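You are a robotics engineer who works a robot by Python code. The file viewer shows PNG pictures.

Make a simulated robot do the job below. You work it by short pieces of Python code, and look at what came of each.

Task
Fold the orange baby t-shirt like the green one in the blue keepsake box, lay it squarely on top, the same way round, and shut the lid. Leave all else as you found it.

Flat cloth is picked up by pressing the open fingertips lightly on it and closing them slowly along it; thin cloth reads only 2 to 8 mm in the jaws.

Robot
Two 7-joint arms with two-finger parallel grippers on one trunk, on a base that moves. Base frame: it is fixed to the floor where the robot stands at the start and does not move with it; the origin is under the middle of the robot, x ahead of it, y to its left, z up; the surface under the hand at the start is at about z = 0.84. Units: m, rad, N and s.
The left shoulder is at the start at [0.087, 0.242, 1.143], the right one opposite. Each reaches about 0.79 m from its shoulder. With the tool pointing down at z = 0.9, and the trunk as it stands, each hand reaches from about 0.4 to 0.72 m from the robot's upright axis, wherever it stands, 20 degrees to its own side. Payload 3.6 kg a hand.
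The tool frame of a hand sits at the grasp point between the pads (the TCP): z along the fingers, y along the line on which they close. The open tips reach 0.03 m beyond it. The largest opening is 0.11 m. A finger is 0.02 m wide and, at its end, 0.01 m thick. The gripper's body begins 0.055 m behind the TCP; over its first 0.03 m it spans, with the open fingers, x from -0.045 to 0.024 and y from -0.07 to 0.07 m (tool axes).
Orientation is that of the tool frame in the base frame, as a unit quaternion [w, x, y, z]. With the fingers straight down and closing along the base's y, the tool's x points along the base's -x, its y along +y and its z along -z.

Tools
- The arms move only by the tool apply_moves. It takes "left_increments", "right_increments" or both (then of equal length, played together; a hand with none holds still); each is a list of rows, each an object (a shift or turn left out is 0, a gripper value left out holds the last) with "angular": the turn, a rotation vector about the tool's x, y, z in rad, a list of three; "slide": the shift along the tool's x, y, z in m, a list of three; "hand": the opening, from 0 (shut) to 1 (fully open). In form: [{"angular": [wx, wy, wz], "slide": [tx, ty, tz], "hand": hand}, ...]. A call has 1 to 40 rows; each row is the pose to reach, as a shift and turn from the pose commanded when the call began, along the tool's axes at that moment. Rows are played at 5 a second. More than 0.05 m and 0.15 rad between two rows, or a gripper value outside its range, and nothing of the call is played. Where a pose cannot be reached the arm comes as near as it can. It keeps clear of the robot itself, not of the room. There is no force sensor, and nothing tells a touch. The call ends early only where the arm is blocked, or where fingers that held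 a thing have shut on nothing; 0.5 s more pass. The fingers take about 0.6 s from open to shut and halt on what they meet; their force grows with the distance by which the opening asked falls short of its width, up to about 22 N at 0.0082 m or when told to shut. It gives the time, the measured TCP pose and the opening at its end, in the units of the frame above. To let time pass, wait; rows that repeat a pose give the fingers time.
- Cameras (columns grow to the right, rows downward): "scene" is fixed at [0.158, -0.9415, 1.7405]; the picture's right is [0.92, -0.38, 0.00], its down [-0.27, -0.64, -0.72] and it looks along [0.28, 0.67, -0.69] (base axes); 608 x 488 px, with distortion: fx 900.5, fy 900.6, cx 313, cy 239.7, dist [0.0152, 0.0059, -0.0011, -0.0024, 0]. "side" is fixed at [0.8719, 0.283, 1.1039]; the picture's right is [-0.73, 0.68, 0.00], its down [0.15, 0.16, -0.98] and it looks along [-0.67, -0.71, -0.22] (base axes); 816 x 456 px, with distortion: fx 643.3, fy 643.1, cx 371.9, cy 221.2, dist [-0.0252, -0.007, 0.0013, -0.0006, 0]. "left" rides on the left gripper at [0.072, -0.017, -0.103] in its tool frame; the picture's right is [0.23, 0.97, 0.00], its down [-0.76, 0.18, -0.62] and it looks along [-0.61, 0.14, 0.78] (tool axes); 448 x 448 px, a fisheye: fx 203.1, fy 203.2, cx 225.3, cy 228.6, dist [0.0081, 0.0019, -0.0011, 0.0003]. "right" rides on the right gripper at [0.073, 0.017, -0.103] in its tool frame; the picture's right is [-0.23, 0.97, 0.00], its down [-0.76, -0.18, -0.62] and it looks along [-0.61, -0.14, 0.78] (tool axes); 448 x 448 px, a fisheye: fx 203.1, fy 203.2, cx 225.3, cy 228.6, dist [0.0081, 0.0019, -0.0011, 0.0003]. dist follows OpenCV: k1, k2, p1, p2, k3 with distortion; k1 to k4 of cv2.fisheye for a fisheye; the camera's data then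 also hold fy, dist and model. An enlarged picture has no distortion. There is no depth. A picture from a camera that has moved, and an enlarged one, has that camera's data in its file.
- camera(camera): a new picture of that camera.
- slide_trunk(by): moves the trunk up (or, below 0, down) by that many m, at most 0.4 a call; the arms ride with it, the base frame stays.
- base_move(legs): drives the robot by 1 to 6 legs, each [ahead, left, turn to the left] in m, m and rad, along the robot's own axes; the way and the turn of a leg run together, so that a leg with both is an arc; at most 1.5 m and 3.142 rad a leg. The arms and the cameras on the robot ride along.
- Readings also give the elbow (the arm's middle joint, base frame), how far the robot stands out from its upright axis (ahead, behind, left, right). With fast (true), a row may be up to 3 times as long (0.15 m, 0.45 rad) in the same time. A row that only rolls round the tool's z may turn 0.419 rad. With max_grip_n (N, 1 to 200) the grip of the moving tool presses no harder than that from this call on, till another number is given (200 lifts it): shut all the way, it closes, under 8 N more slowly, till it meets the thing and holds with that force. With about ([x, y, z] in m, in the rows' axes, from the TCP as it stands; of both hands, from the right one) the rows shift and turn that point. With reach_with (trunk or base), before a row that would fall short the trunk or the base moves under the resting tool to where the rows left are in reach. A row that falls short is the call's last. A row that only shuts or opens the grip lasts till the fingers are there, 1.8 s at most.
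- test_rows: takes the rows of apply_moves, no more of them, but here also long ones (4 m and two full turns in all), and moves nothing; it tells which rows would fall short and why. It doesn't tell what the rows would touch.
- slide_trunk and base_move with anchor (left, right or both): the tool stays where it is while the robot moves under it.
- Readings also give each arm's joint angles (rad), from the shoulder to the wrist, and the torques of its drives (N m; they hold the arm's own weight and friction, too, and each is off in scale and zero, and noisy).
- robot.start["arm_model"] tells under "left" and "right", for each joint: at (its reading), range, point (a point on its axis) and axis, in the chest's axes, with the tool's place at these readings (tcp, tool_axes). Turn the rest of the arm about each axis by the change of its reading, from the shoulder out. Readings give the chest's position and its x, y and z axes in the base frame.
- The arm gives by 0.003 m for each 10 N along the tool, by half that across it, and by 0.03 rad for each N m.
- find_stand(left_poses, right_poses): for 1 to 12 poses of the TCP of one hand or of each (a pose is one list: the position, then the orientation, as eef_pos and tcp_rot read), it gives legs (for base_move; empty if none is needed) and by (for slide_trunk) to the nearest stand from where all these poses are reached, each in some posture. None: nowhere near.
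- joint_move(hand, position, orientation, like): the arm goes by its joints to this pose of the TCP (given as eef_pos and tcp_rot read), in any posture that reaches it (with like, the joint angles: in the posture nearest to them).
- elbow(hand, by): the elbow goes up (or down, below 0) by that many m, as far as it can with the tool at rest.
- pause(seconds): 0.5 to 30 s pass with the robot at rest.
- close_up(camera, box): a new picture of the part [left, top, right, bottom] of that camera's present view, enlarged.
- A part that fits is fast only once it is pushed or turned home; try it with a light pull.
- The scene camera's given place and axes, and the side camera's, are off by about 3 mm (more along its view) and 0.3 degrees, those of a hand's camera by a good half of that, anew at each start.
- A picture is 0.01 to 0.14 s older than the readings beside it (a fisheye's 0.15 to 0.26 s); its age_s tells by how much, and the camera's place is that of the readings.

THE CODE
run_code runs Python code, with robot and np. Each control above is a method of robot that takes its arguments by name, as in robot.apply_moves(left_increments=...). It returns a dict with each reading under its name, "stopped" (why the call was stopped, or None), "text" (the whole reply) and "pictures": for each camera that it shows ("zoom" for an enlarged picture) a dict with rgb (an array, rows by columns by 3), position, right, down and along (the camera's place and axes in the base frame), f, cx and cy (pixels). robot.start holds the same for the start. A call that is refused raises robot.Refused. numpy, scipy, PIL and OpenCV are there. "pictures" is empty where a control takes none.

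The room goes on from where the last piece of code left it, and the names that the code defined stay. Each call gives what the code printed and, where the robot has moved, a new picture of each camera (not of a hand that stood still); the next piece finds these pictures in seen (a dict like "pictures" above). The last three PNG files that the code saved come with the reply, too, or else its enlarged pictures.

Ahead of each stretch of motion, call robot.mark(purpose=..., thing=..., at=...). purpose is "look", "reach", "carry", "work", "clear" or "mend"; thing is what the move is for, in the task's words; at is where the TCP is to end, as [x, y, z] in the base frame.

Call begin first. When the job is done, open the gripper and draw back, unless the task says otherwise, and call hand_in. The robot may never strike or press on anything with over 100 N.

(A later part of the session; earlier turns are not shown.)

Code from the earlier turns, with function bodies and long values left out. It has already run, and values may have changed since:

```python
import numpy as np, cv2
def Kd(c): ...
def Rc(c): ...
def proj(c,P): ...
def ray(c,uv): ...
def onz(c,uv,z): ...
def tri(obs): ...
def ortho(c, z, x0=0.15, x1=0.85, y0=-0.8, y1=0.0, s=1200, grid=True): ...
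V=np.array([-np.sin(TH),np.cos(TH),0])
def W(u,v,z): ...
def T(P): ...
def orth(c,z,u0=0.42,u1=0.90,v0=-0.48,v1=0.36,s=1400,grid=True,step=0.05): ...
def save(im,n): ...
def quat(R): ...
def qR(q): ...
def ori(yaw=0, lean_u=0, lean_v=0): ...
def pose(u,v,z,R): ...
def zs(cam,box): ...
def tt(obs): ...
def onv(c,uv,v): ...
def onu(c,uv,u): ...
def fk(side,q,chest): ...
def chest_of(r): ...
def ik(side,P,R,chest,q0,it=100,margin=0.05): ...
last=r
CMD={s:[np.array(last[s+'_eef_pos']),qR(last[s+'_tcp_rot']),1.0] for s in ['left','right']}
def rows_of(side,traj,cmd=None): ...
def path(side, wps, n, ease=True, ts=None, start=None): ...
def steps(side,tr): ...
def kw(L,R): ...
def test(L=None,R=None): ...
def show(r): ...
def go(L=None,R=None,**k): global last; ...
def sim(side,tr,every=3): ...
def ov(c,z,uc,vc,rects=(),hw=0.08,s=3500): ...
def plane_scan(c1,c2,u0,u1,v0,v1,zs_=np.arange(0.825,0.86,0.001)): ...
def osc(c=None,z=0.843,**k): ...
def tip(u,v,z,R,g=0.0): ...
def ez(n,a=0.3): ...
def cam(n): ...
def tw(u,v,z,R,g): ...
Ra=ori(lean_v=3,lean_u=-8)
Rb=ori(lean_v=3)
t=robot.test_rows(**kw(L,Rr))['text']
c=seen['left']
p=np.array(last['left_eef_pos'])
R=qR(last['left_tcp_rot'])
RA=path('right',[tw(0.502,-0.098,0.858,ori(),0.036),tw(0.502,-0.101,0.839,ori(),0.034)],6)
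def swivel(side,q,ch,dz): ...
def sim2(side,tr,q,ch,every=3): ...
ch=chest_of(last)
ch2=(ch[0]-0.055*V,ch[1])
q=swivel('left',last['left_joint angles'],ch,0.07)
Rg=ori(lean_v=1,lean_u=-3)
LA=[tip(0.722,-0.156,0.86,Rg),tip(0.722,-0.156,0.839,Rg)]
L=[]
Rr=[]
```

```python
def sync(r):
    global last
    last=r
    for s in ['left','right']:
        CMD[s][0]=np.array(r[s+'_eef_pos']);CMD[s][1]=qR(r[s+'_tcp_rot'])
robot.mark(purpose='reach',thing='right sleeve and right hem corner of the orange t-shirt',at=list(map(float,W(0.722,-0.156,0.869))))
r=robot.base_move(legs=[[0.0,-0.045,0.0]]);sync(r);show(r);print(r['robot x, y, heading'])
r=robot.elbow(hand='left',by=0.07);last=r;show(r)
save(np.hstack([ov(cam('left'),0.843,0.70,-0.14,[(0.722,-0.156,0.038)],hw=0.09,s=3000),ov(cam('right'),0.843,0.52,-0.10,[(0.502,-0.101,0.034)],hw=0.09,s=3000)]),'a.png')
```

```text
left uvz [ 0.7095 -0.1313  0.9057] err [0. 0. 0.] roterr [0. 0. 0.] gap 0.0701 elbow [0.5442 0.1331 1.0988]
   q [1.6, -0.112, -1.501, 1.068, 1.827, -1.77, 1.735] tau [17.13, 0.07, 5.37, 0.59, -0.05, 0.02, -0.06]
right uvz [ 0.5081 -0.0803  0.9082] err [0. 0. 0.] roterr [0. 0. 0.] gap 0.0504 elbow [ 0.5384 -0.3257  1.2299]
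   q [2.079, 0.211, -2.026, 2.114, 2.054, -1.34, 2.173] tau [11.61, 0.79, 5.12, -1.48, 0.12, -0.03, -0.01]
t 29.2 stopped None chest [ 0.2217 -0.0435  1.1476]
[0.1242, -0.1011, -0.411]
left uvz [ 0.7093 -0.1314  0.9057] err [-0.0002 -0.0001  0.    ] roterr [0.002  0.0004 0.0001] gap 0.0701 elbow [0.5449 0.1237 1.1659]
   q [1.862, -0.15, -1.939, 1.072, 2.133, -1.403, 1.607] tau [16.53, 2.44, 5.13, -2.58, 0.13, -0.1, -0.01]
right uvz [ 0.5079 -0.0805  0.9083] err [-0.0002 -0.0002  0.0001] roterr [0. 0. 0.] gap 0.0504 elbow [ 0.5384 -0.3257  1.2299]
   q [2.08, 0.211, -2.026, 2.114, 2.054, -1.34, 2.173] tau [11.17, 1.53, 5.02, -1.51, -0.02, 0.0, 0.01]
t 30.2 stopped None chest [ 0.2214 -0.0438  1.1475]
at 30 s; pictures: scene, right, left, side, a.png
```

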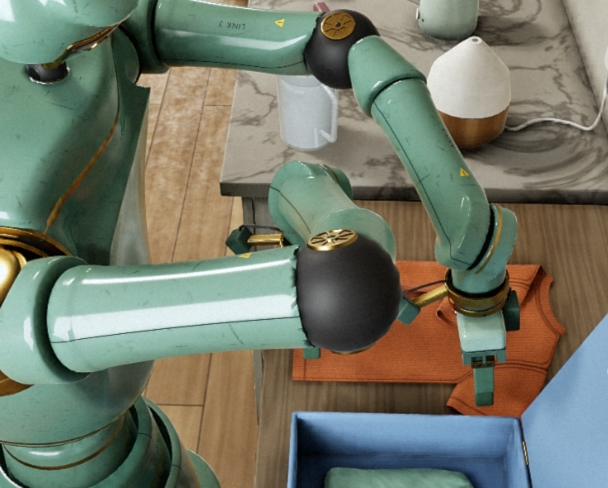

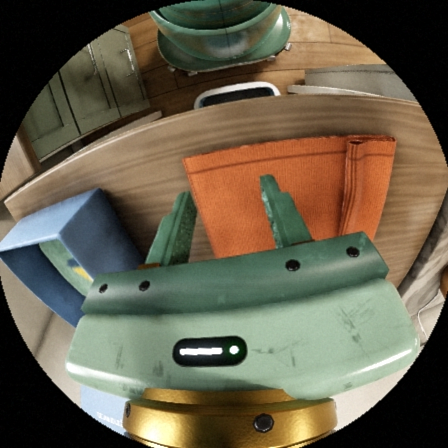

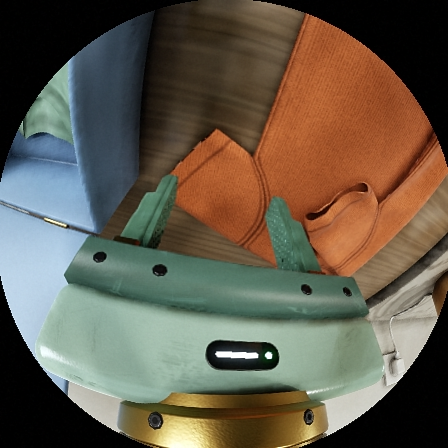

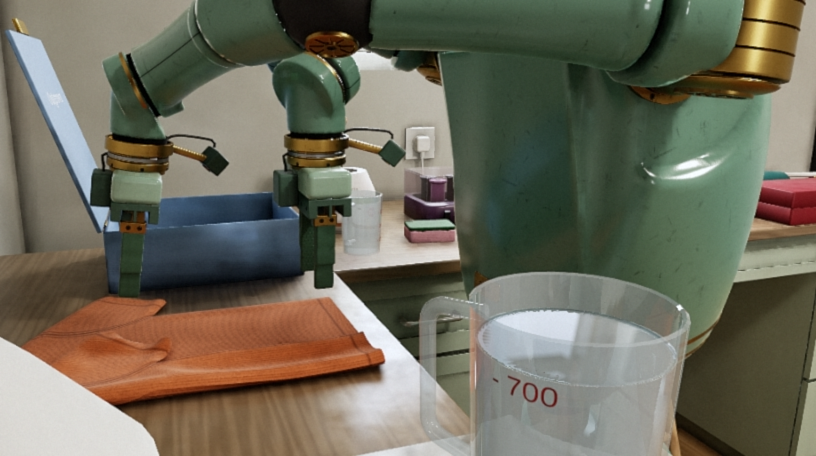

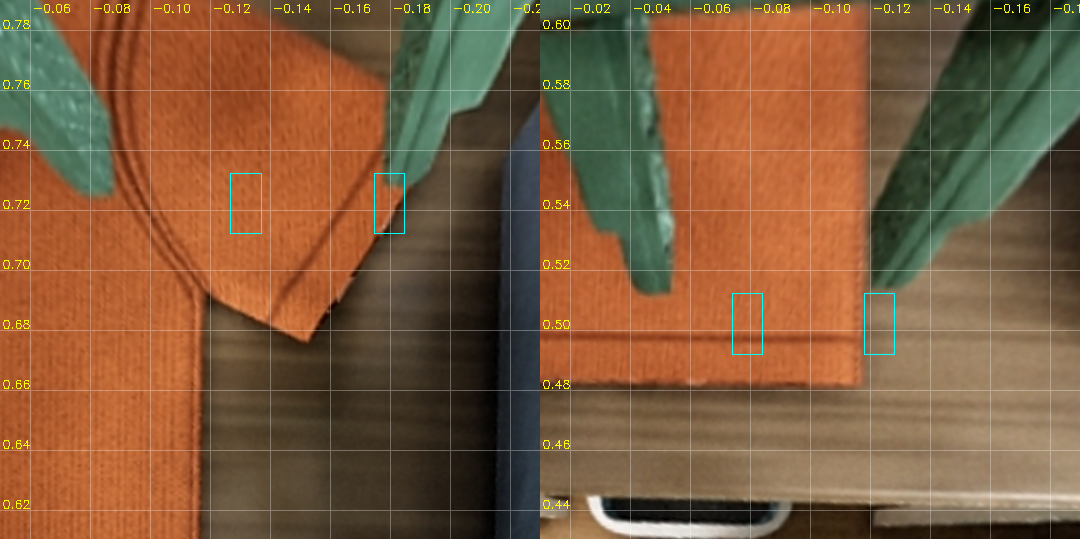

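```python
Rg=ori(lean_v=2,lean_u=-3)
LA=path('left',[tw(0.721,-0.153,0.856,Rg,0.04),tw(0.722,-0.155,0.8385,Rg,0.038)],8,ts=[0.6,1])
RA=path('right',[tw(0.502,-0.100,0.856,ori(),0.036),tw(0.502,-0.101,0.8385,ori(),0.034)],8,ts=[0.6,1])
for s in np.arange(1,9)/8:
    gl=0.038*(1-s);gr=0.034*(1-s)
    LA.append(tip(0.722,-0.155+0.0172*s,0.8378,Rg,gl))
    RA.append(tip(0.502,-0.101+0.0140*s,0.8383,ori(),gr))
LA+= [LA[-1]];RA+=[RA[-1]]
t=robot.test_rows(**kw(LA,RA))['text'];print(t)
if t.startswith('every row'):
    r=go(LA,RA)
    save(osc(cam('scene'),0.845),'a.png')
    save(np.hstack([zs('left',[150,130,330,270])['rgb'],zs('right',[130,130,310,270])['rgb']]),'b.png')
    save(zs('side',[60,260,440,456])['rgb'],'c.png')
```

```text
every row is in reach
left uvz [ 0.7193 -0.1377  0.8701] err [-0.0012 -0.0009  0.0024] roterr [ 0.0024  0.0026 -0.0022] gap 0.0042 elbow [0.5346 0.0896 1.124 ]
   q [1.719, -0.262, -1.901, 0.756, 2.199, -1.511, 1.447] tau [14.91, 2.2, 2.44, -1.6, -0.09, -0.28, -0.05]
right uvz [ 0.5019 -0.0876  0.8707] err [-0.0001 -0.0006  0.0024] roterr [-0.0007 -0.0063  0.0049] gap 0.0048 elbow [ 0.5435 -0.3375  1.199 ]
   q [1.983, 0.248, -2.079, 2.149, 1.861, -1.269, 2.206] tau [9.75, -0.41, 4.04, -0.73, -0.08, 0.21, -0.08]
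t 33.7 stopped None chest [ 0.2208 -0.0439  1.1475]
at 34 s; pictures: scene, right, left, side, a.png, b.png, c.png
```

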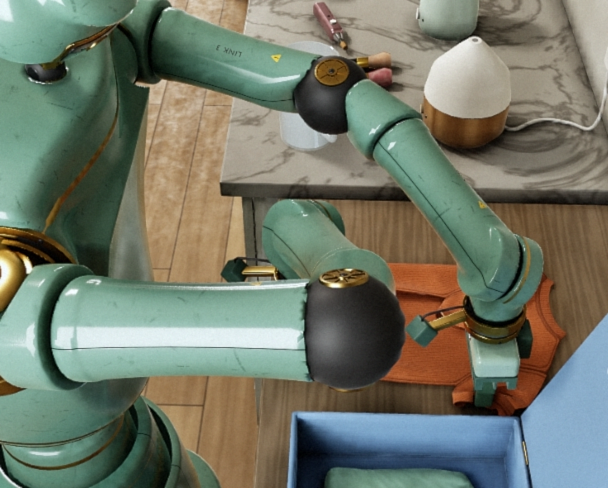

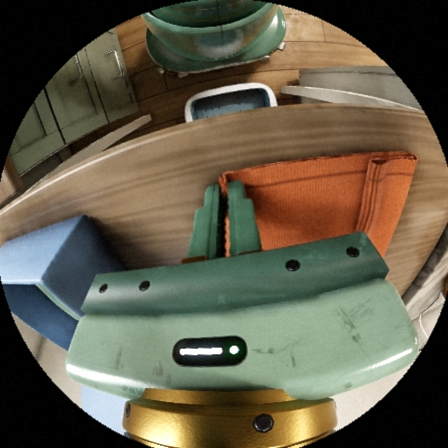

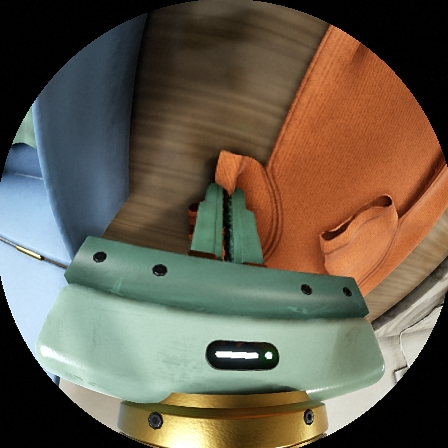

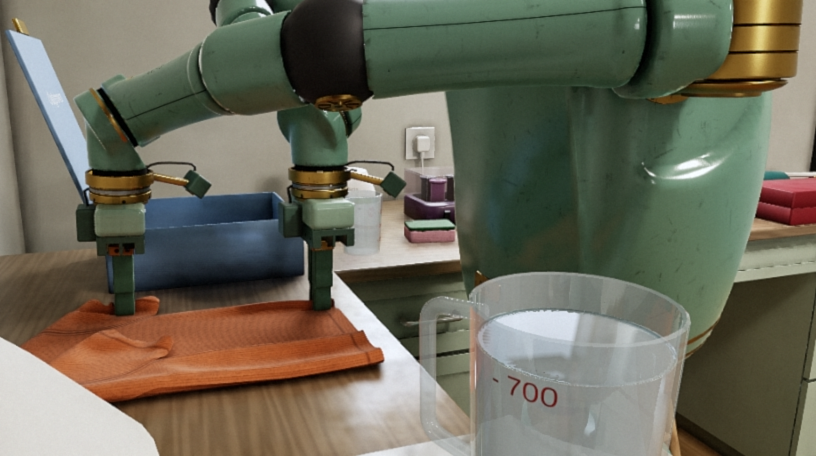

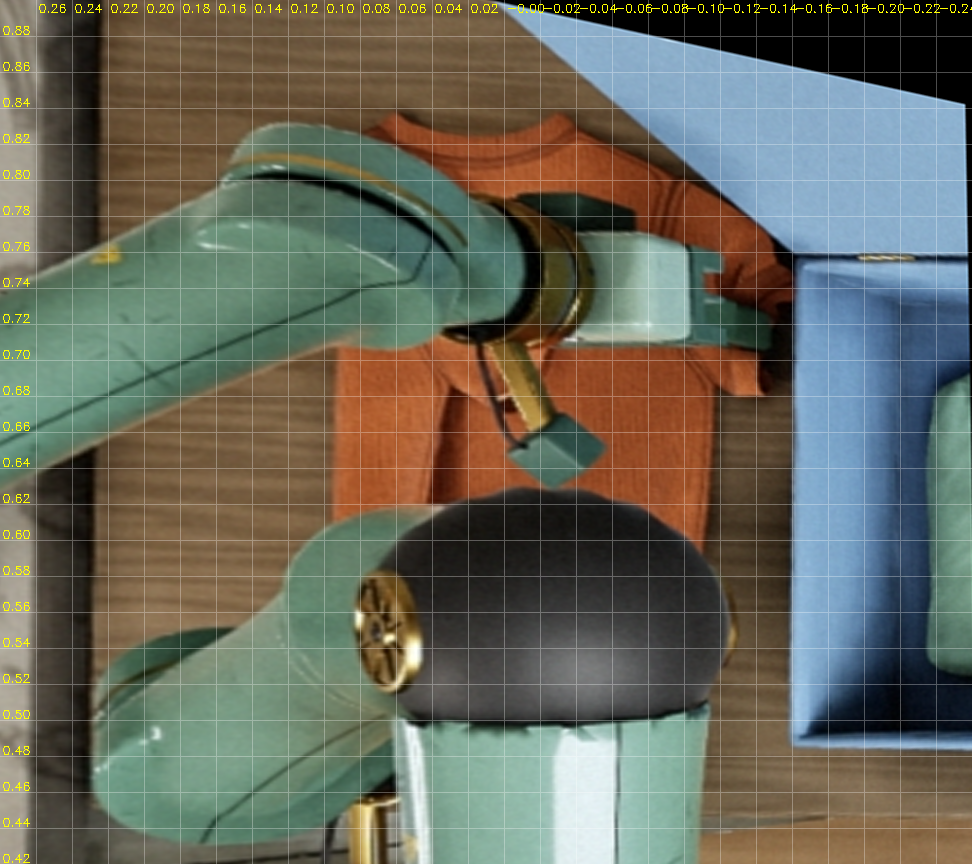

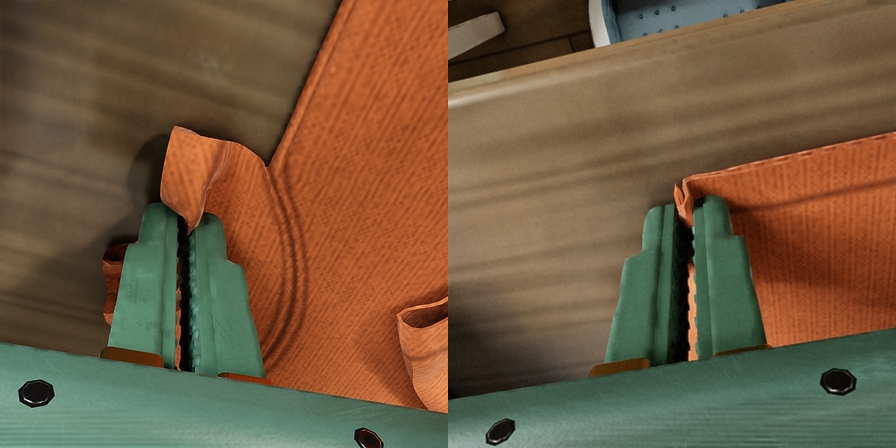

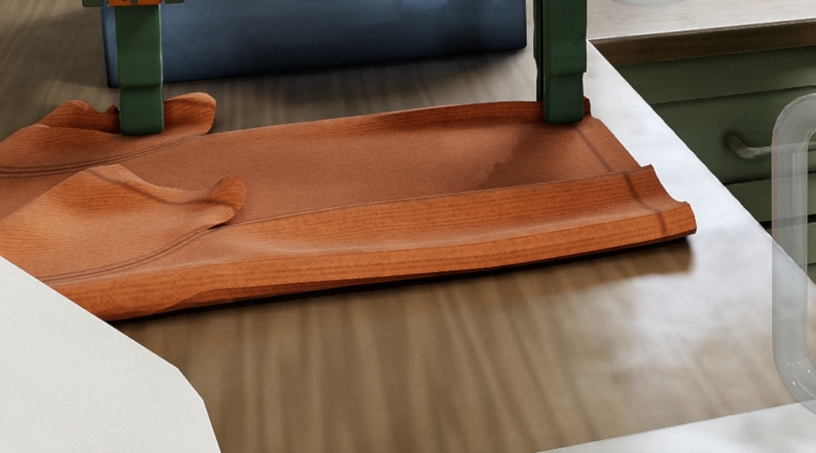

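```python
L=[];Rr=[]
for s in ez(16):
    ph=np.pi*s
    v0,v1=-0.1378,0.016
    L.append(tip(0.722,(v0+v1)/2+(v0-v1)/2*np.cos(ph),0.838+0.025*s+0.057*np.sin(ph),ori(lean_v=2+34*s,lean_u=-3+3*s)))
    v0,v1=-0.087,-0.033
    Rr.append(tip(0.502,(v0+v1)/2+(v0-v1)/2*np.cos(ph),0.839+0.017*s+0.018*np.sin(ph),ori(lean_v=36*s)))
t=robot.test_rows(**kw(L,Rr))['text'];print(t)
sim('left',L,5);sim('right',Rr,5)
if t.startswith('every row'):
    robot.mark(purpose='work',thing='right side of the orange t-shirt, folded in',at=list(map(float,L[-1][0])))
    r=go(L,Rr)
    save(osc(cam('scene'),0.845),'a.png')
    save(np.hstack([ov(cam('left'),0.845,0.68,0.0,hw=0.16,s=1800),ov(cam('right'),0.845,0.52,0.0,hw=0.12,s=2400)]),'b.png')
    save(zs('side',[60,260,440,456])['rgb'],'c.png')
```

```text
every row is in reach
0 [ 0.7205 -0.1361  0.8731] e0.0001 [ 1.73 -0.24 -1.89  0.78  2.2  -1.5   1.45] elb [0.54 0.1  1.13] wr [ 0.71 -0.13  1.06]
5 [ 0.7209 -0.0935  0.9243] e0.0000 [ 1.82  0.05 -1.81  1.15  2.2  -1.38  1.44] elb [0.55 0.19 1.16] wr [ 0.71 -0.05  1.11]
10 [0.7216 0.0075 0.9236] e0.0000 [ 1.72  0.47 -1.69  1.43  2.2  -1.23  1.2 ] elb [0.53 0.31 1.13] wr [0.72 0.1  1.09]
15 [0.722  0.0336 0.8873] e0.0001 [ 1.57  0.57 -1.61  1.41  2.23 -1.13  0.98] elb [0.51 0.34 1.09] wr [0.72 0.15 1.04]
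0 [ 0.502  -0.0864  0.8709] e0.0001 [ 1.99  0.23 -2.08  2.13  1.88 -1.28  2.2 ] elb [ 0.54 -0.33  1.2 ] wr [ 0.5  -0.08  1.06]
5 [ 0.502  -0.0677  0.8894] e0.0000 [ 2.07  0.03 -2.08  2.    2.15 -1.42  2.23] elb [ 0.54 -0.27  1.23] wr [ 0.5  -0.03  1.08]
10 [ 0.502  -0.0272  0.8912] e0.0000 [ 2.1  -0.28 -2.12  1.69  2.48 -1.65  2.23] elb [ 0.52 -0.18  1.23] wr [0.5  0.06 1.06]
15 [ 0.502  -0.0154  0.8803] e0.0001 [ 1.92 -0.35 -2.07  1.51  2.57 -2.03  2.41] elb [ 0.52 -0.15  1.18] wr [0.5  0.1  1.03]
left uvz [0.7218 0.034  0.8875] err [-0.0002  0.0004  0.0002] roterr [-0.0008 -0.0009 -0.0008] gap 0.0042 elbow [0.5145 0.3415 1.093 ]
   q [1.576, 0.571, -1.618, 1.415, 2.232, -1.126, 0.976] tau [17.02, 1.08, 6.72, 0.04, 0.39, 0.3, -0.02]
right uvz [ 0.5019 -0.0152  0.8803] err [-0.0001  0.0001  0.    ] roterr [0.0006 0.002  0.0004] gap 0.0046 elbow [ 0.5206 -0.1522  1.183 ]
   q [1.943, -0.361, -2.089, 1.518, 2.58, -1.99, 2.389] tau [11.23, 1.82, 4.81, -1.59, 0.2, -0.21, -0.04]
t 37.5 stopped None chest [ 0.2214 -0.0435  1.1477]
at 38 s; pictures: scene, right, left, side, a.png, b.png, c.png
```

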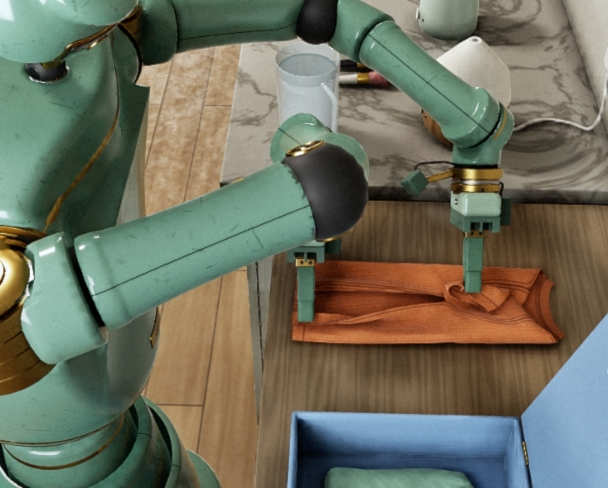

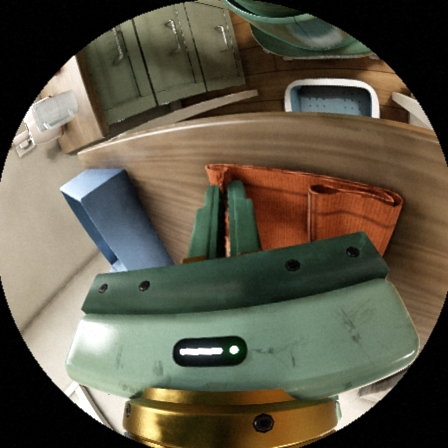

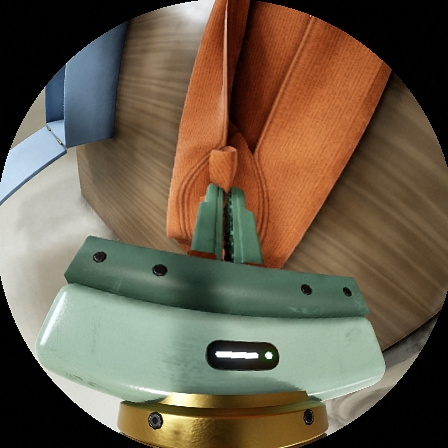

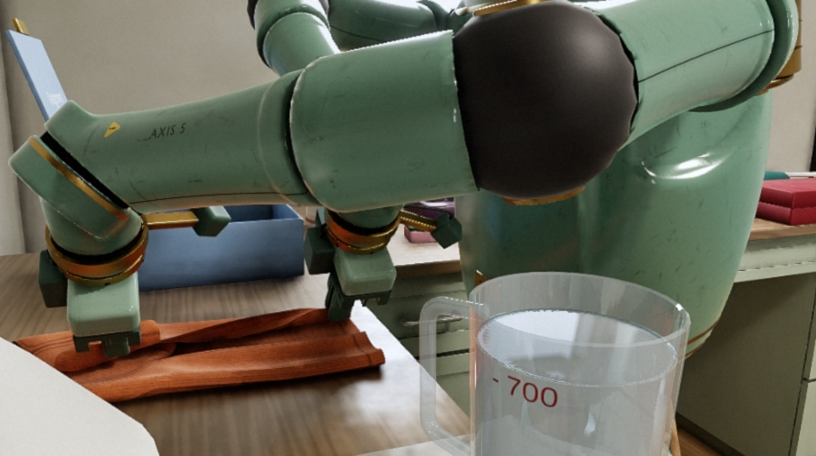

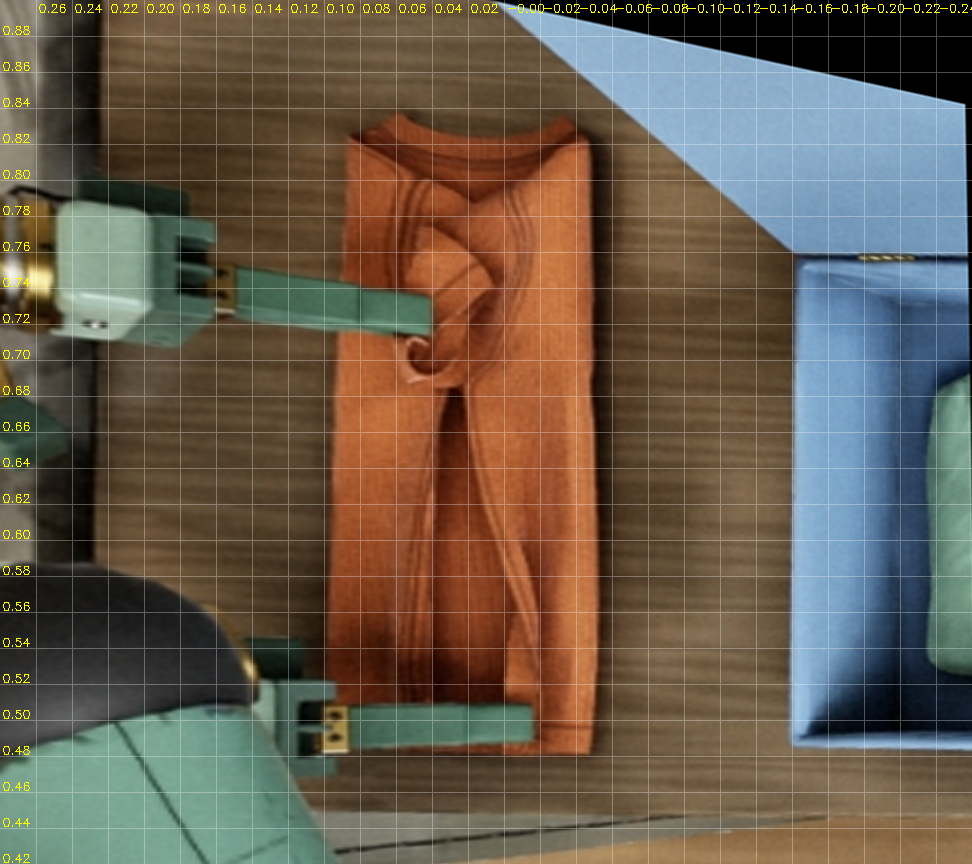

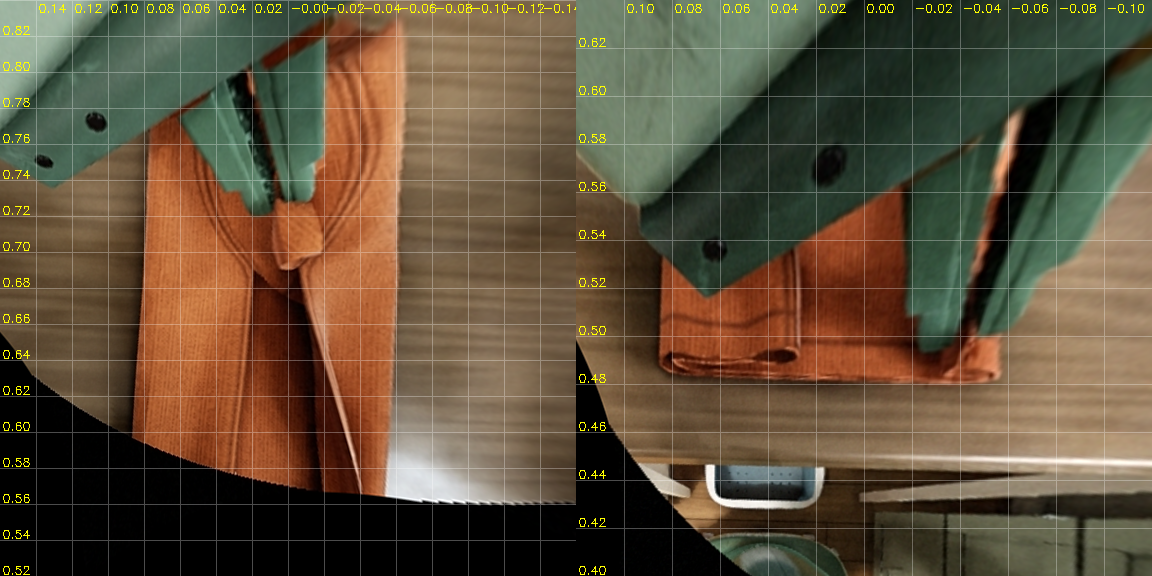

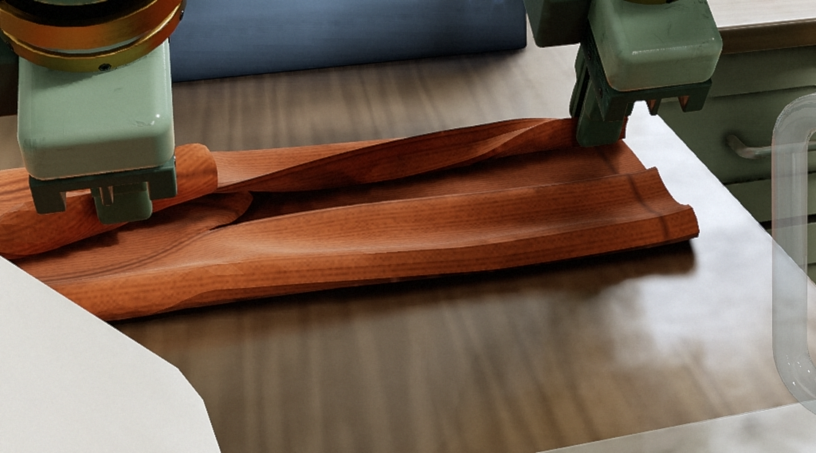

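```python
L=[tip(0.722,0.012,0.861,ori(lean_v=36)),tip(0.722,0.007,0.860,ori(lean_v=36))]
Rr=[tip(0.502,-0.035,0.855,ori(lean_v=36)),tip(0.502,-0.037,0.854,ori(lean_v=36))]
for s in ez(7,0.6):
    L.append(tip(0.722,0.007+0.002*s,0.860+0.016*s,ori(lean_v=36-22*s),0.004+0.060*s))
    Rr.append(tip(0.502,-0.037+0.013*s,0.854+0.012*s,ori(lean_v=36-18*s),0.004+0.046*s))
robot.mark(purpose='clear',thing='right side of the orange t-shirt',at=list(map(float,L[-1][0])))
r=go(L,Rr)
def look(lz=(0.68,0.0,0.16),rz=(0.52,0.0,0.12),z=0.848):
    save(osc(cam('scene'),z),'a.png')
    a=ov(cam('left'),z,lz[0],lz[1],hw=lz[2],s=288/lz[2]+0.01);b=ov(cam('right'),z,rz[0],rz[1],hw=rz[2],s=288/rz[2]+0.01)
    save(np.hstack([a[:576,:576],b[:576,:576]]),'b.png')
    save(zs('side',[40,260,420,456])['rgb'],'c.png')
look()
```

```text
left uvz [0.7216 0.0166 0.9055] err [-0.0004  0.0003  0.0004] roterr [0.0025 0.0012 0.0039] gap 0.0645 elbow [0.5426 0.2817 1.1532]
   q [1.812, 0.363, -1.834, 1.372, 2.196, -1.347, 1.33] tau [17.67, 1.07, 6.18, -1.25, 0.22, 0.08, -0.05]
right uvz [ 0.5019 -0.0148  0.8944] err [-0.0001 -0.0001 -0.0001] roterr [-0.004   0.0015  0.0018] gap 0.0504 elbow [ 0.5458 -0.2254  1.1709]
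   q [1.873, -0.106, -1.887, 1.765, 2.3, -1.861, 2.416] tau [12.31, 1.35, 5.92, -1.11, 0.23, -0.23, -0.12]
t 39.8 stopped None chest [ 0.2217 -0.0435  1.1473]
at 40 s; pictures: scene, right, left, side, a.png, b.png, c.png
```

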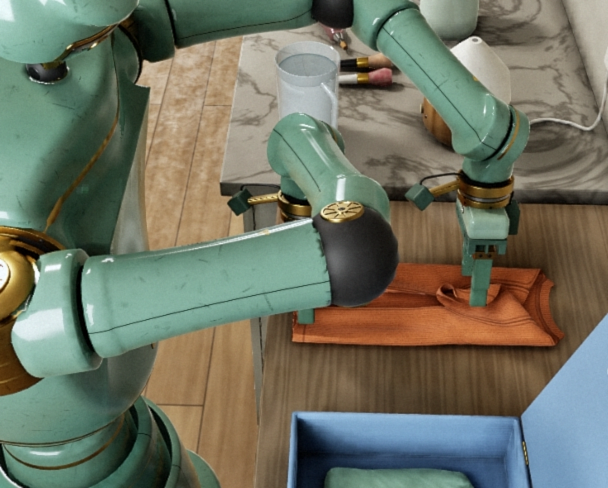

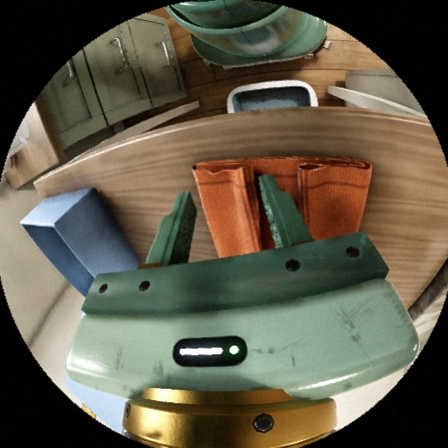

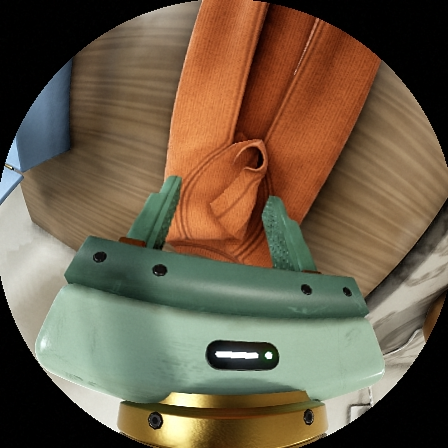

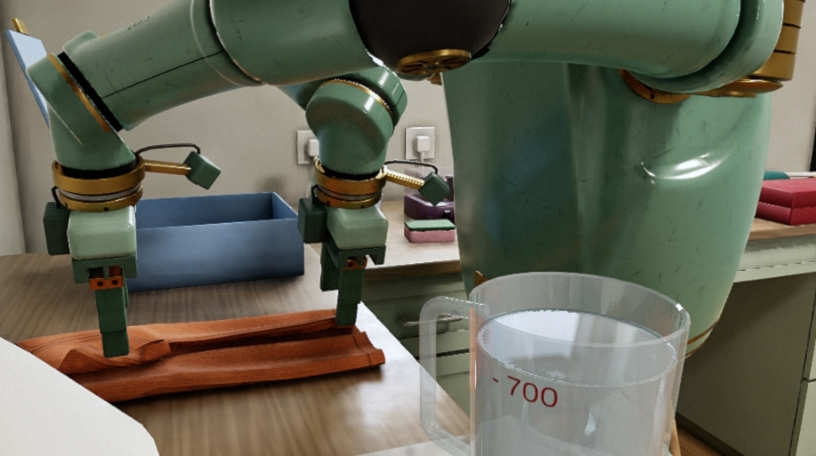

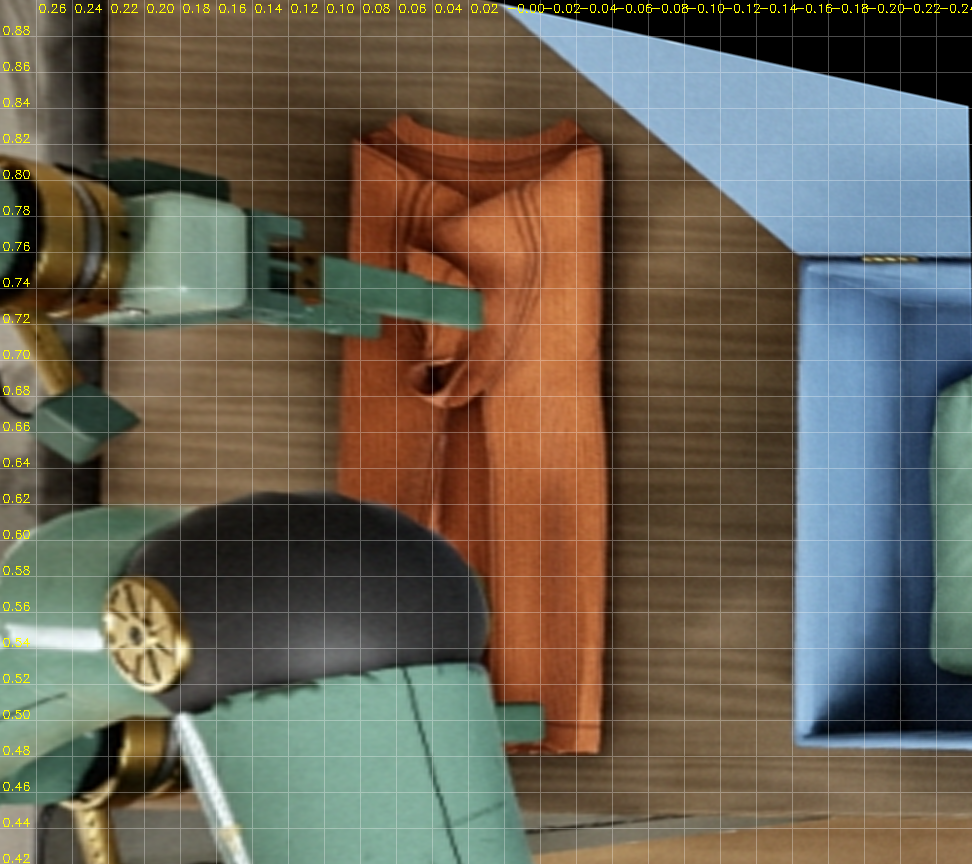

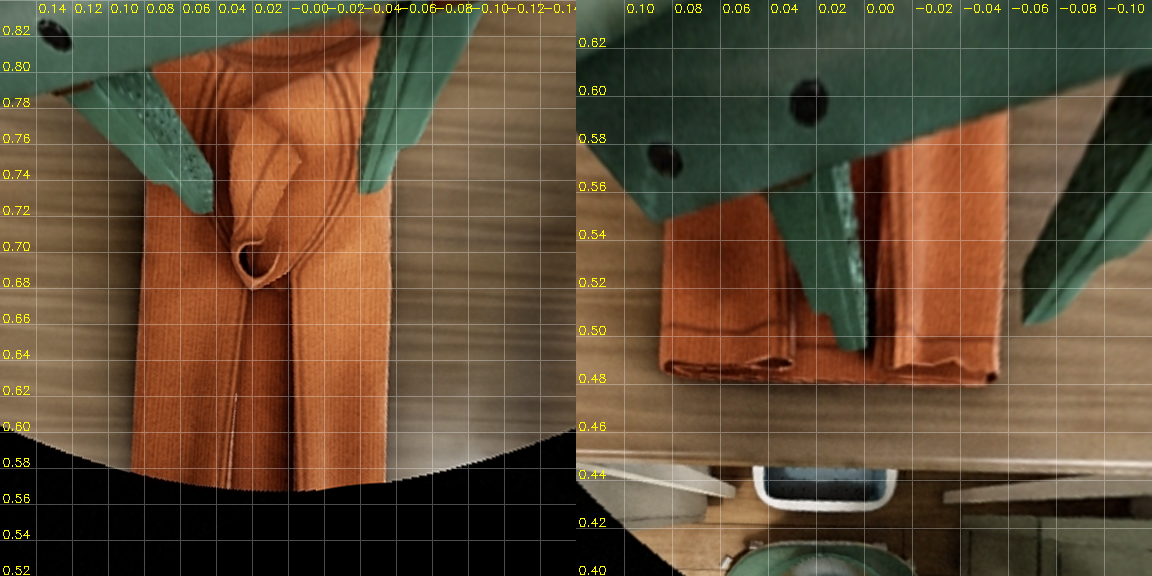

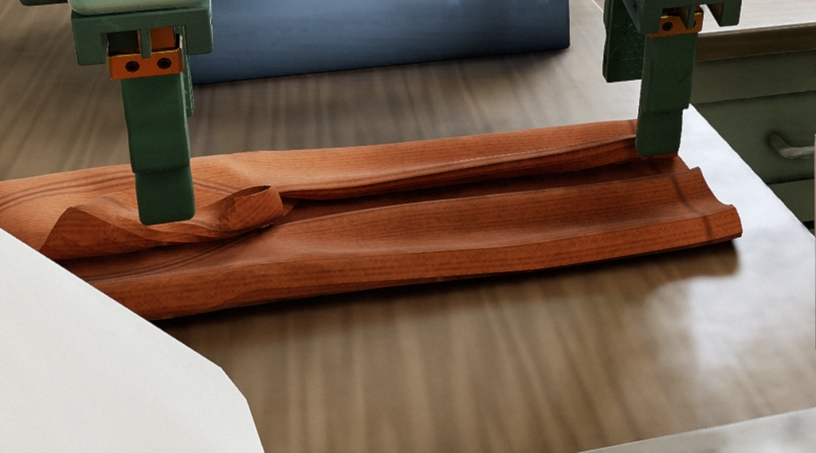

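```python
Ra=ori(lean_v=-3)
L=path('left',[tw(0.730,0.012,0.868,ori(lean_v=3),0.065),tw(0.734,0.018,0.8575,Ra,0.065),tw(0.736,0.055,0.8565,Ra,0.065),tw(0.736,0.094,0.8565,Ra,0.065),tw(0.725,0.108,0.885,ori(yaw=-6),0.062)],15,ts=[0.16,0.30,0.56,0.82,1],ease=False)
RLg=ori(yaw=-90,lean_v=8);RRg=ori(yaw=90,lean_v=-8)
L2=path('left',[tw(0.62,0.105,0.905,ori(yaw=-60,lean_v=5),0.045),tw(0.52,0.078,0.895,ori(yaw=-88,lean_v=8),0.036),tw(0.498,0.068,0.882,RLg,0.035)],18,ts=[0.5,0.85,1],start=L[-1],ease=False)
Rr=path('right',[tw(0.50,-0.035,0.888,ori(yaw=10,lean_v=8),0.045),tw(0.498,-0.042,0.89,ori(yaw=75,lean_v=-7),0.036),tw(0.498,-0.038,0.882,RRg,0.035)],24,ts=[0.25,0.78,1])
Rr=[tuple(CMD['right'])]*7+Rr+[Rr[-1]]*2
L=L+L2
t=robot.test_rows(**kw(L,Rr))['text'];print(t,steps('left',L),steps('right',Rr))
sim('left',L,4);sim('right',Rr,6)
```

```text
every row is in reach (np.float64(0.0185), 0.105) (np.float64(0.0049), 0.127)
0 [0.7258 0.0144 0.9027] e0.0000 [ 1.83  0.3  -1.87  1.31  2.21 -1.4   1.36] elb [0.55 0.26 1.16] wr [0.73 0.05 1.09]
4 [0.7344 0.0184 0.8872] e0.0001 [ 1.84  0.15 -1.96  1.17  2.23 -1.55  1.43] elb [0.55 0.22 1.16] wr [0.73 0.01 1.08]
8 [0.736  0.0595 0.8865] e0.0001 [ 1.85  0.27 -1.97  1.25  2.2  -1.54  1.39] elb [0.55 0.25 1.16] wr [0.74 0.05 1.08]
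12 [0.7349 0.0972 0.8892] e0.0002 [ 1.86  0.38 -1.97  1.32  2.18 -1.53  1.33] elb [0.54 0.29 1.16] wr [0.73 0.09 1.08]
16 [0.7053 0.108  0.9229] e0.0000 [ 1.91  0.52 -1.9   1.54  2.18 -1.56  1.12] elb [0.52 0.33 1.18] wr [0.7  0.11 1.11]
20 [0.6592 0.1078 0.9327] e0.0000 [ 1.91  0.64 -1.84  1.78  2.14 -1.57  0.85] elb [0.51 0.36 1.18] wr [0.66 0.12 1.12]
24 [0.605  0.1063 0.9345] e0.0000 [ 1.88  0.74 -1.78  2.01  2.09 -1.58  0.6 ] elb [0.49 0.39 1.17] wr [0.6  0.12 1.12]
28 [0.5366 0.0881 0.928 ] e0.0000 [ 1.84  0.77 -1.76  2.26  1.99 -1.55  0.51] elb [0.49 0.39 1.16] wr [0.54 0.11 1.12]
32 [0.498  0.0722 0.9117] e0.0000 [ 1.79  0.73 -1.78  2.38  1.88 -1.53  0.54] elb [0.49 0.38 1.15] wr [0.5 0.1 1.1]
0 [ 0.502  -0.0147  0.8945] e0.0000 [ 1.87 -0.1  -1.88  1.77  2.3  -1.86  2.42] elb [ 0.55 -0.23  1.17] wr [0.5  0.04 1.08]
6 [ 0.502  -0.0147  0.8945] e0.0000 [ 1.87 -0.1  -1.88  1.77  2.3  -1.86  2.42] elb [ 0.55 -0.23  1.17] wr [0.5  0.04 1.08]
12 [ 0.5005 -0.0272  0.9145] e0.0000 [ 1.86  0.03 -1.79  1.91  2.22 -1.83  2.31] elb [ 0.55 -0.27  1.17] wr [0.5  0.01 1.1 ]
18 [ 0.4987 -0.0405  0.9192] e0.0000 [ 1.7   0.2  -1.64  2.08  2.05 -1.88  1.77] elb [ 0.55 -0.32  1.13] wr [ 0.49 -0.04  1.11]
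24 [ 0.498  -0.0455  0.9193] e0.0001 [ 1.52  0.31 -1.48  2.15  1.98 -1.93  1.07] elb [ 0.54 -0.35  1.07] wr [ 0.5  -0.07  1.11]
30 [ 0.498  -0.0422  0.9117] e0.0000 [ 1.46  0.31 -1.46  2.14  1.95 -1.95  0.86] elb [ 0.53 -0.35  1.06] wr [ 0.5  -0.07  1.1 ]
32 [ 0.498  -0.0422  0.9117] e0.0000 [ 1.46  0.31 -1.46  2.14  1.95 -1.95  0.86] elb [ 0.53 -0.35  1.06] wr [ 0.5  -0.07  1.1 ]
at 40 s; pictures: scene, side
```

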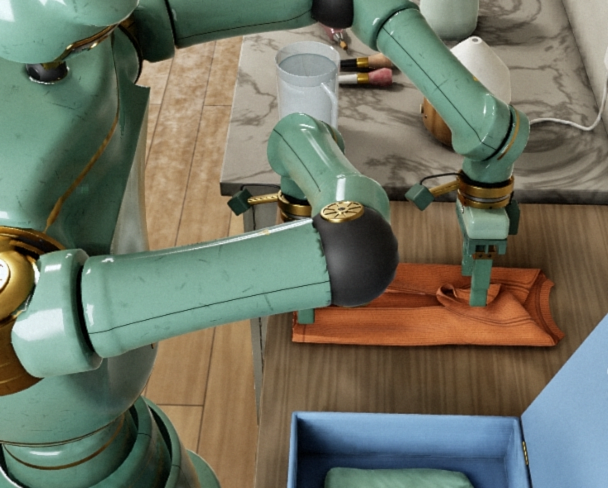

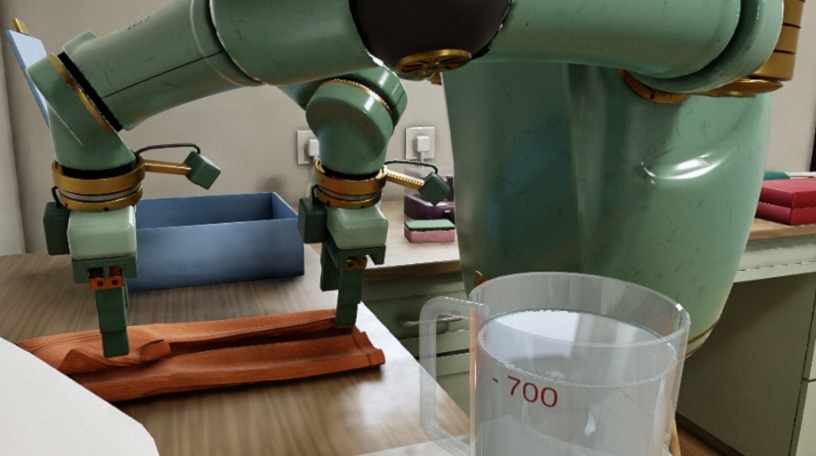

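```python
robot.mark(purpose='work',thing='right sleeve of the orange t-shirt, smoothed',at=list(map(float,L[14][0])))
r=go(L[:15],None)
look(lz=(0.70,0.03,0.14))
```

```text
left uvz [0.7243 0.1078 0.9148] err [-0.0007 -0.0002 -0.0002] roterr [ 0.0023 -0.0017  0.001 ] gap 0.0615 elbow [0.5321 0.311  1.1781]
   q [1.909, 0.459, -1.939, 1.426, 2.206, -1.548, 1.272] tau [17.74, 1.59, 6.13, -1.39, 0.16, -0.14, 0.02]
right uvz [ 0.502  -0.0148  0.8946] err [-0.     -0.      0.0001] roterr [-0.006   0.0011  0.0018] gap 0.0504 elbow [ 0.5466 -0.2249  1.1709]
   q [1.874, -0.108, -1.885, 1.765, 2.302, -1.862, 2.417] tau [11.86, 0.76, 5.57, -0.97, 0.11, -0.18, -0.04]
t 43.6 stopped None chest [ 0.2215 -0.0434  1.1471]
at 44 s; pictures: scene, left, side, a.png, b.png, c.png
```

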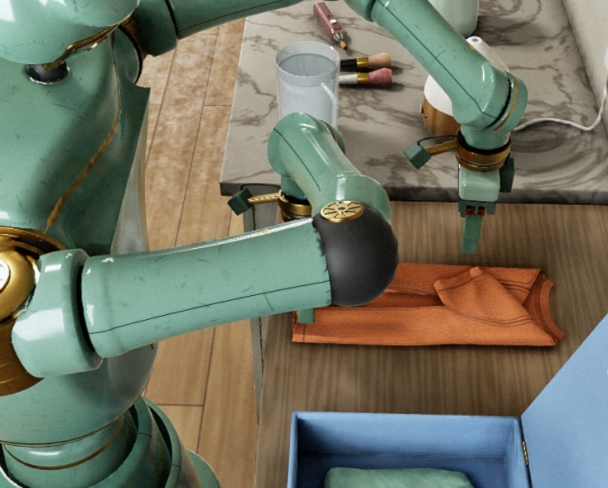

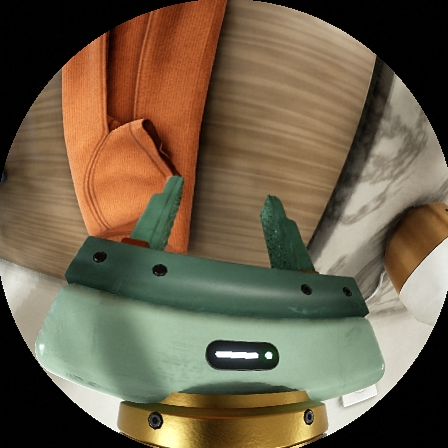

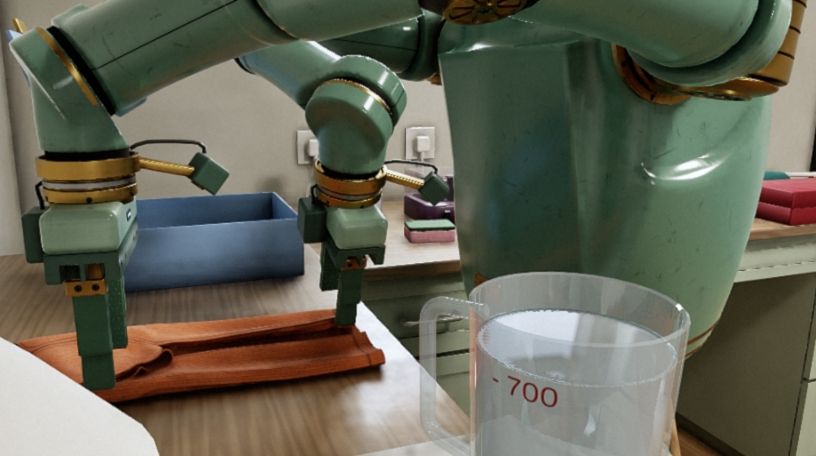

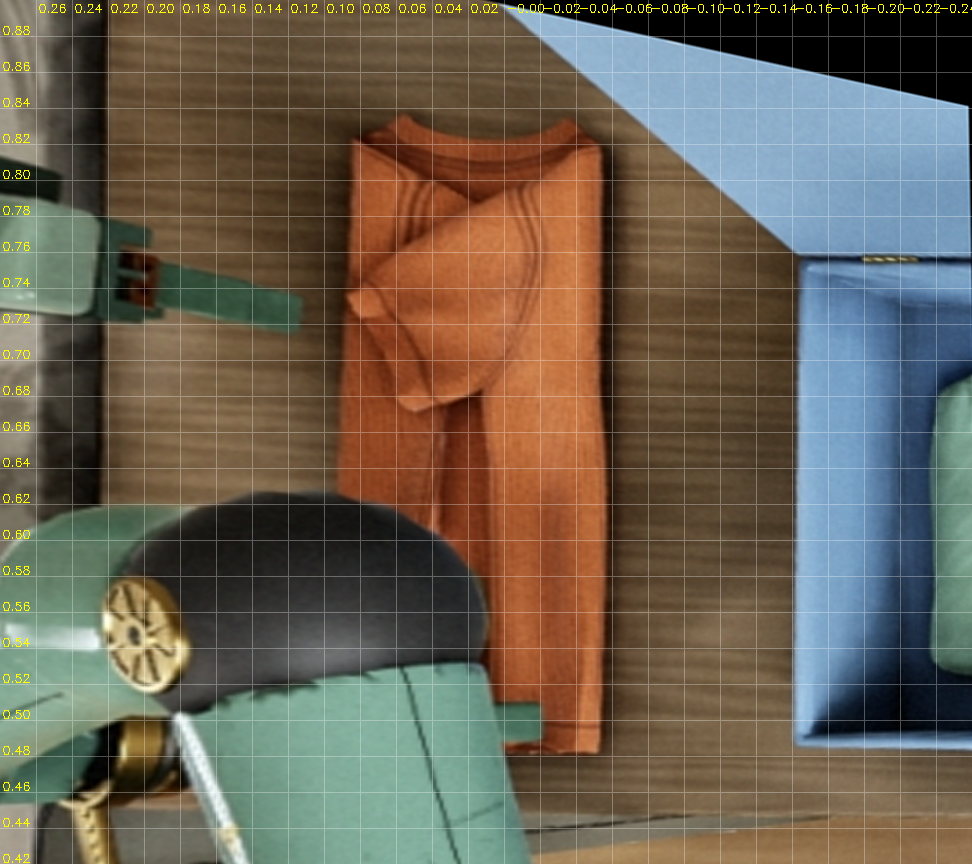

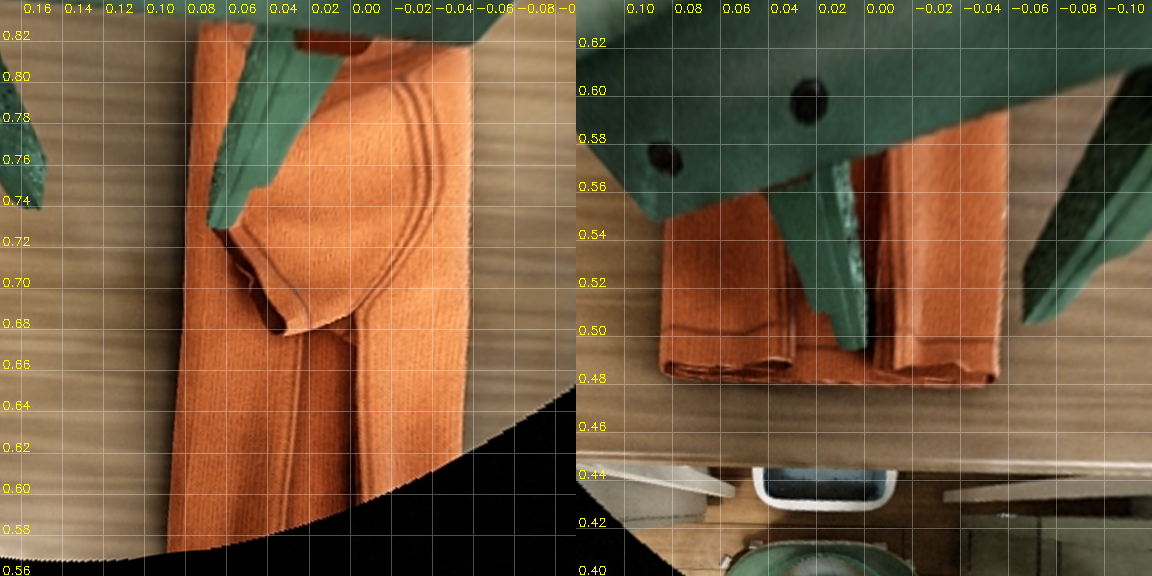

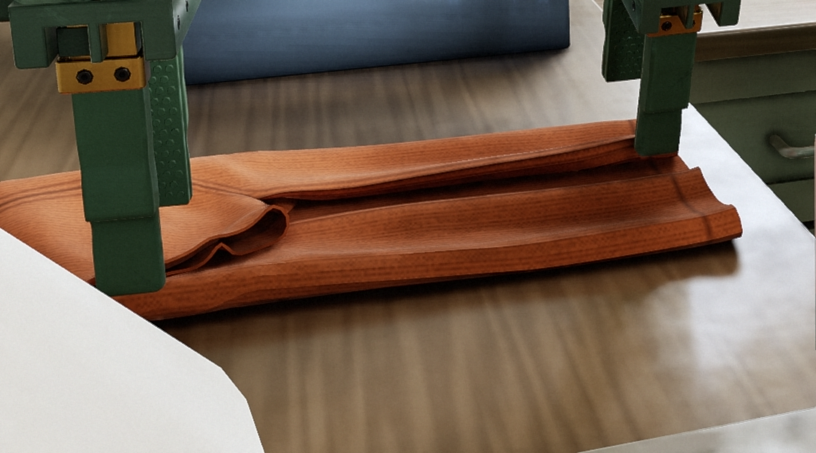

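```python
L=path('left',[tw(0.63,0.108,0.902,ori(yaw=-55,lean_v=4),0.045),tw(0.53,0.082,0.895,ori(yaw=-87,lean_v=8),0.036),tw(0.498,0.068,0.878,RLg,0.035)],20,ts=[0.5,0.82,1])
Rr=path('right',[tw(0.50,-0.036,0.884,ori(yaw=14,lean_v=8),0.045),tw(0.498,-0.043,0.886,ori(yaw=75,lean_v=-7),0.036),tw(0.498,-0.038,0.878,RRg,0.035)],20,ts=[0.25,0.78,1])
print(steps('left',L),steps('right',Rr))
if max(steps('left',L)[1],steps('right',Rr)[1])>0.148:
    L=path('left',[tw(0.63,0.108,0.902,ori(yaw=-55,lean_v=4),0.045),tw(0.53,0.082,0.895,ori(yaw=-87,lean_v=8),0.036),tw(0.498,0.068,0.878,RLg,0.035)],23,ts=[0.5,0.82,1])
    Rr=path('right',[tw(0.50,-0.036,0.884,ori(yaw=14,lean_v=8),0.045),tw(0.498,-0.043,0.886,ori(yaw=75,lean_v=-7),0.036),tw(0.498,-0.038,0.878,RRg,0.035)],23,ts=[0.25,0.78,1])
t=robot.test_rows(**kw(L,Rr))['text'];print(t,steps('left',L),steps('right',Rr))
def ov2(c,z,uc,vc,rects=(),hw=0.08,s=3500):
    im=orth(c,z,u0=uc-hw,u1=uc+hw,v0=vc-hw,v1=vc+hw,s=s,step=0.02)
    for (u,v,g) in rects:
        for sg in (1,-1):
            a=(int((vc+hw-(v+0.01))*s),int((uc+hw-(u+sg*g/2))*s)); b=(int((vc+hw-(v-0.01))*s),int((uc+hw-(u+sg*(g/2+0.01)))*s))
            cv2.rectangle(im,a,b,(0,255,255),1)
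    return im
if t.startswith('every row'):
    robot.mark(purpose='reach',thing='hem of the orange t-shirt',at=list(map(float,W(0.498,0.015,0.869))))
    r=go(L,Rr)
    save(np.hstack([ov2(cam('left'),0.846,0.51,0.05,[(0.498,0.068,0.035)]),ov2(cam('right'),0.846,0.51,-0.02,[(0.498,-0.038,0.035)])]),'a.png')
```

```text
(np.float64(0.0239), 0.123) (np.float64(0.0053), 0.144)
every row is in reach (np.float64(0.0239), 0.123) (np.float64(0.0053), 0.144)
left uvz [0.4974 0.0721 0.9078] err [-0.0006 -0.0001  0.0001] roterr [ 0.002   0.0014 -0.0036] gap 0.0355 elbow [0.4932 0.3848 1.14  ]
   q [1.765, 0.731, -1.772, 2.375, 1.873, -1.539, 0.536] tau [11.27, 1.59, 5.34, 0.14, 0.09, -0.04, -0.1]
right uvz [ 0.4978 -0.042   0.9083] err [-0.0002  0.0001  0.0006] roterr [-0.0025  0.0012 -0.0006] gap 0.0355 elbow [ 0.5325 -0.3523  1.0552]
   q [1.449, 0.307, -1.457, 2.14, 1.943, -1.962, 0.86] tau [11.76, -0.53, 5.92, 1.16, 0.07, 0.05, -0.05]
t 47.9 stopped None chest [ 0.2214 -0.0435  1.1479]
at 48 s; pictures: scene, right, left, side, a.png
```

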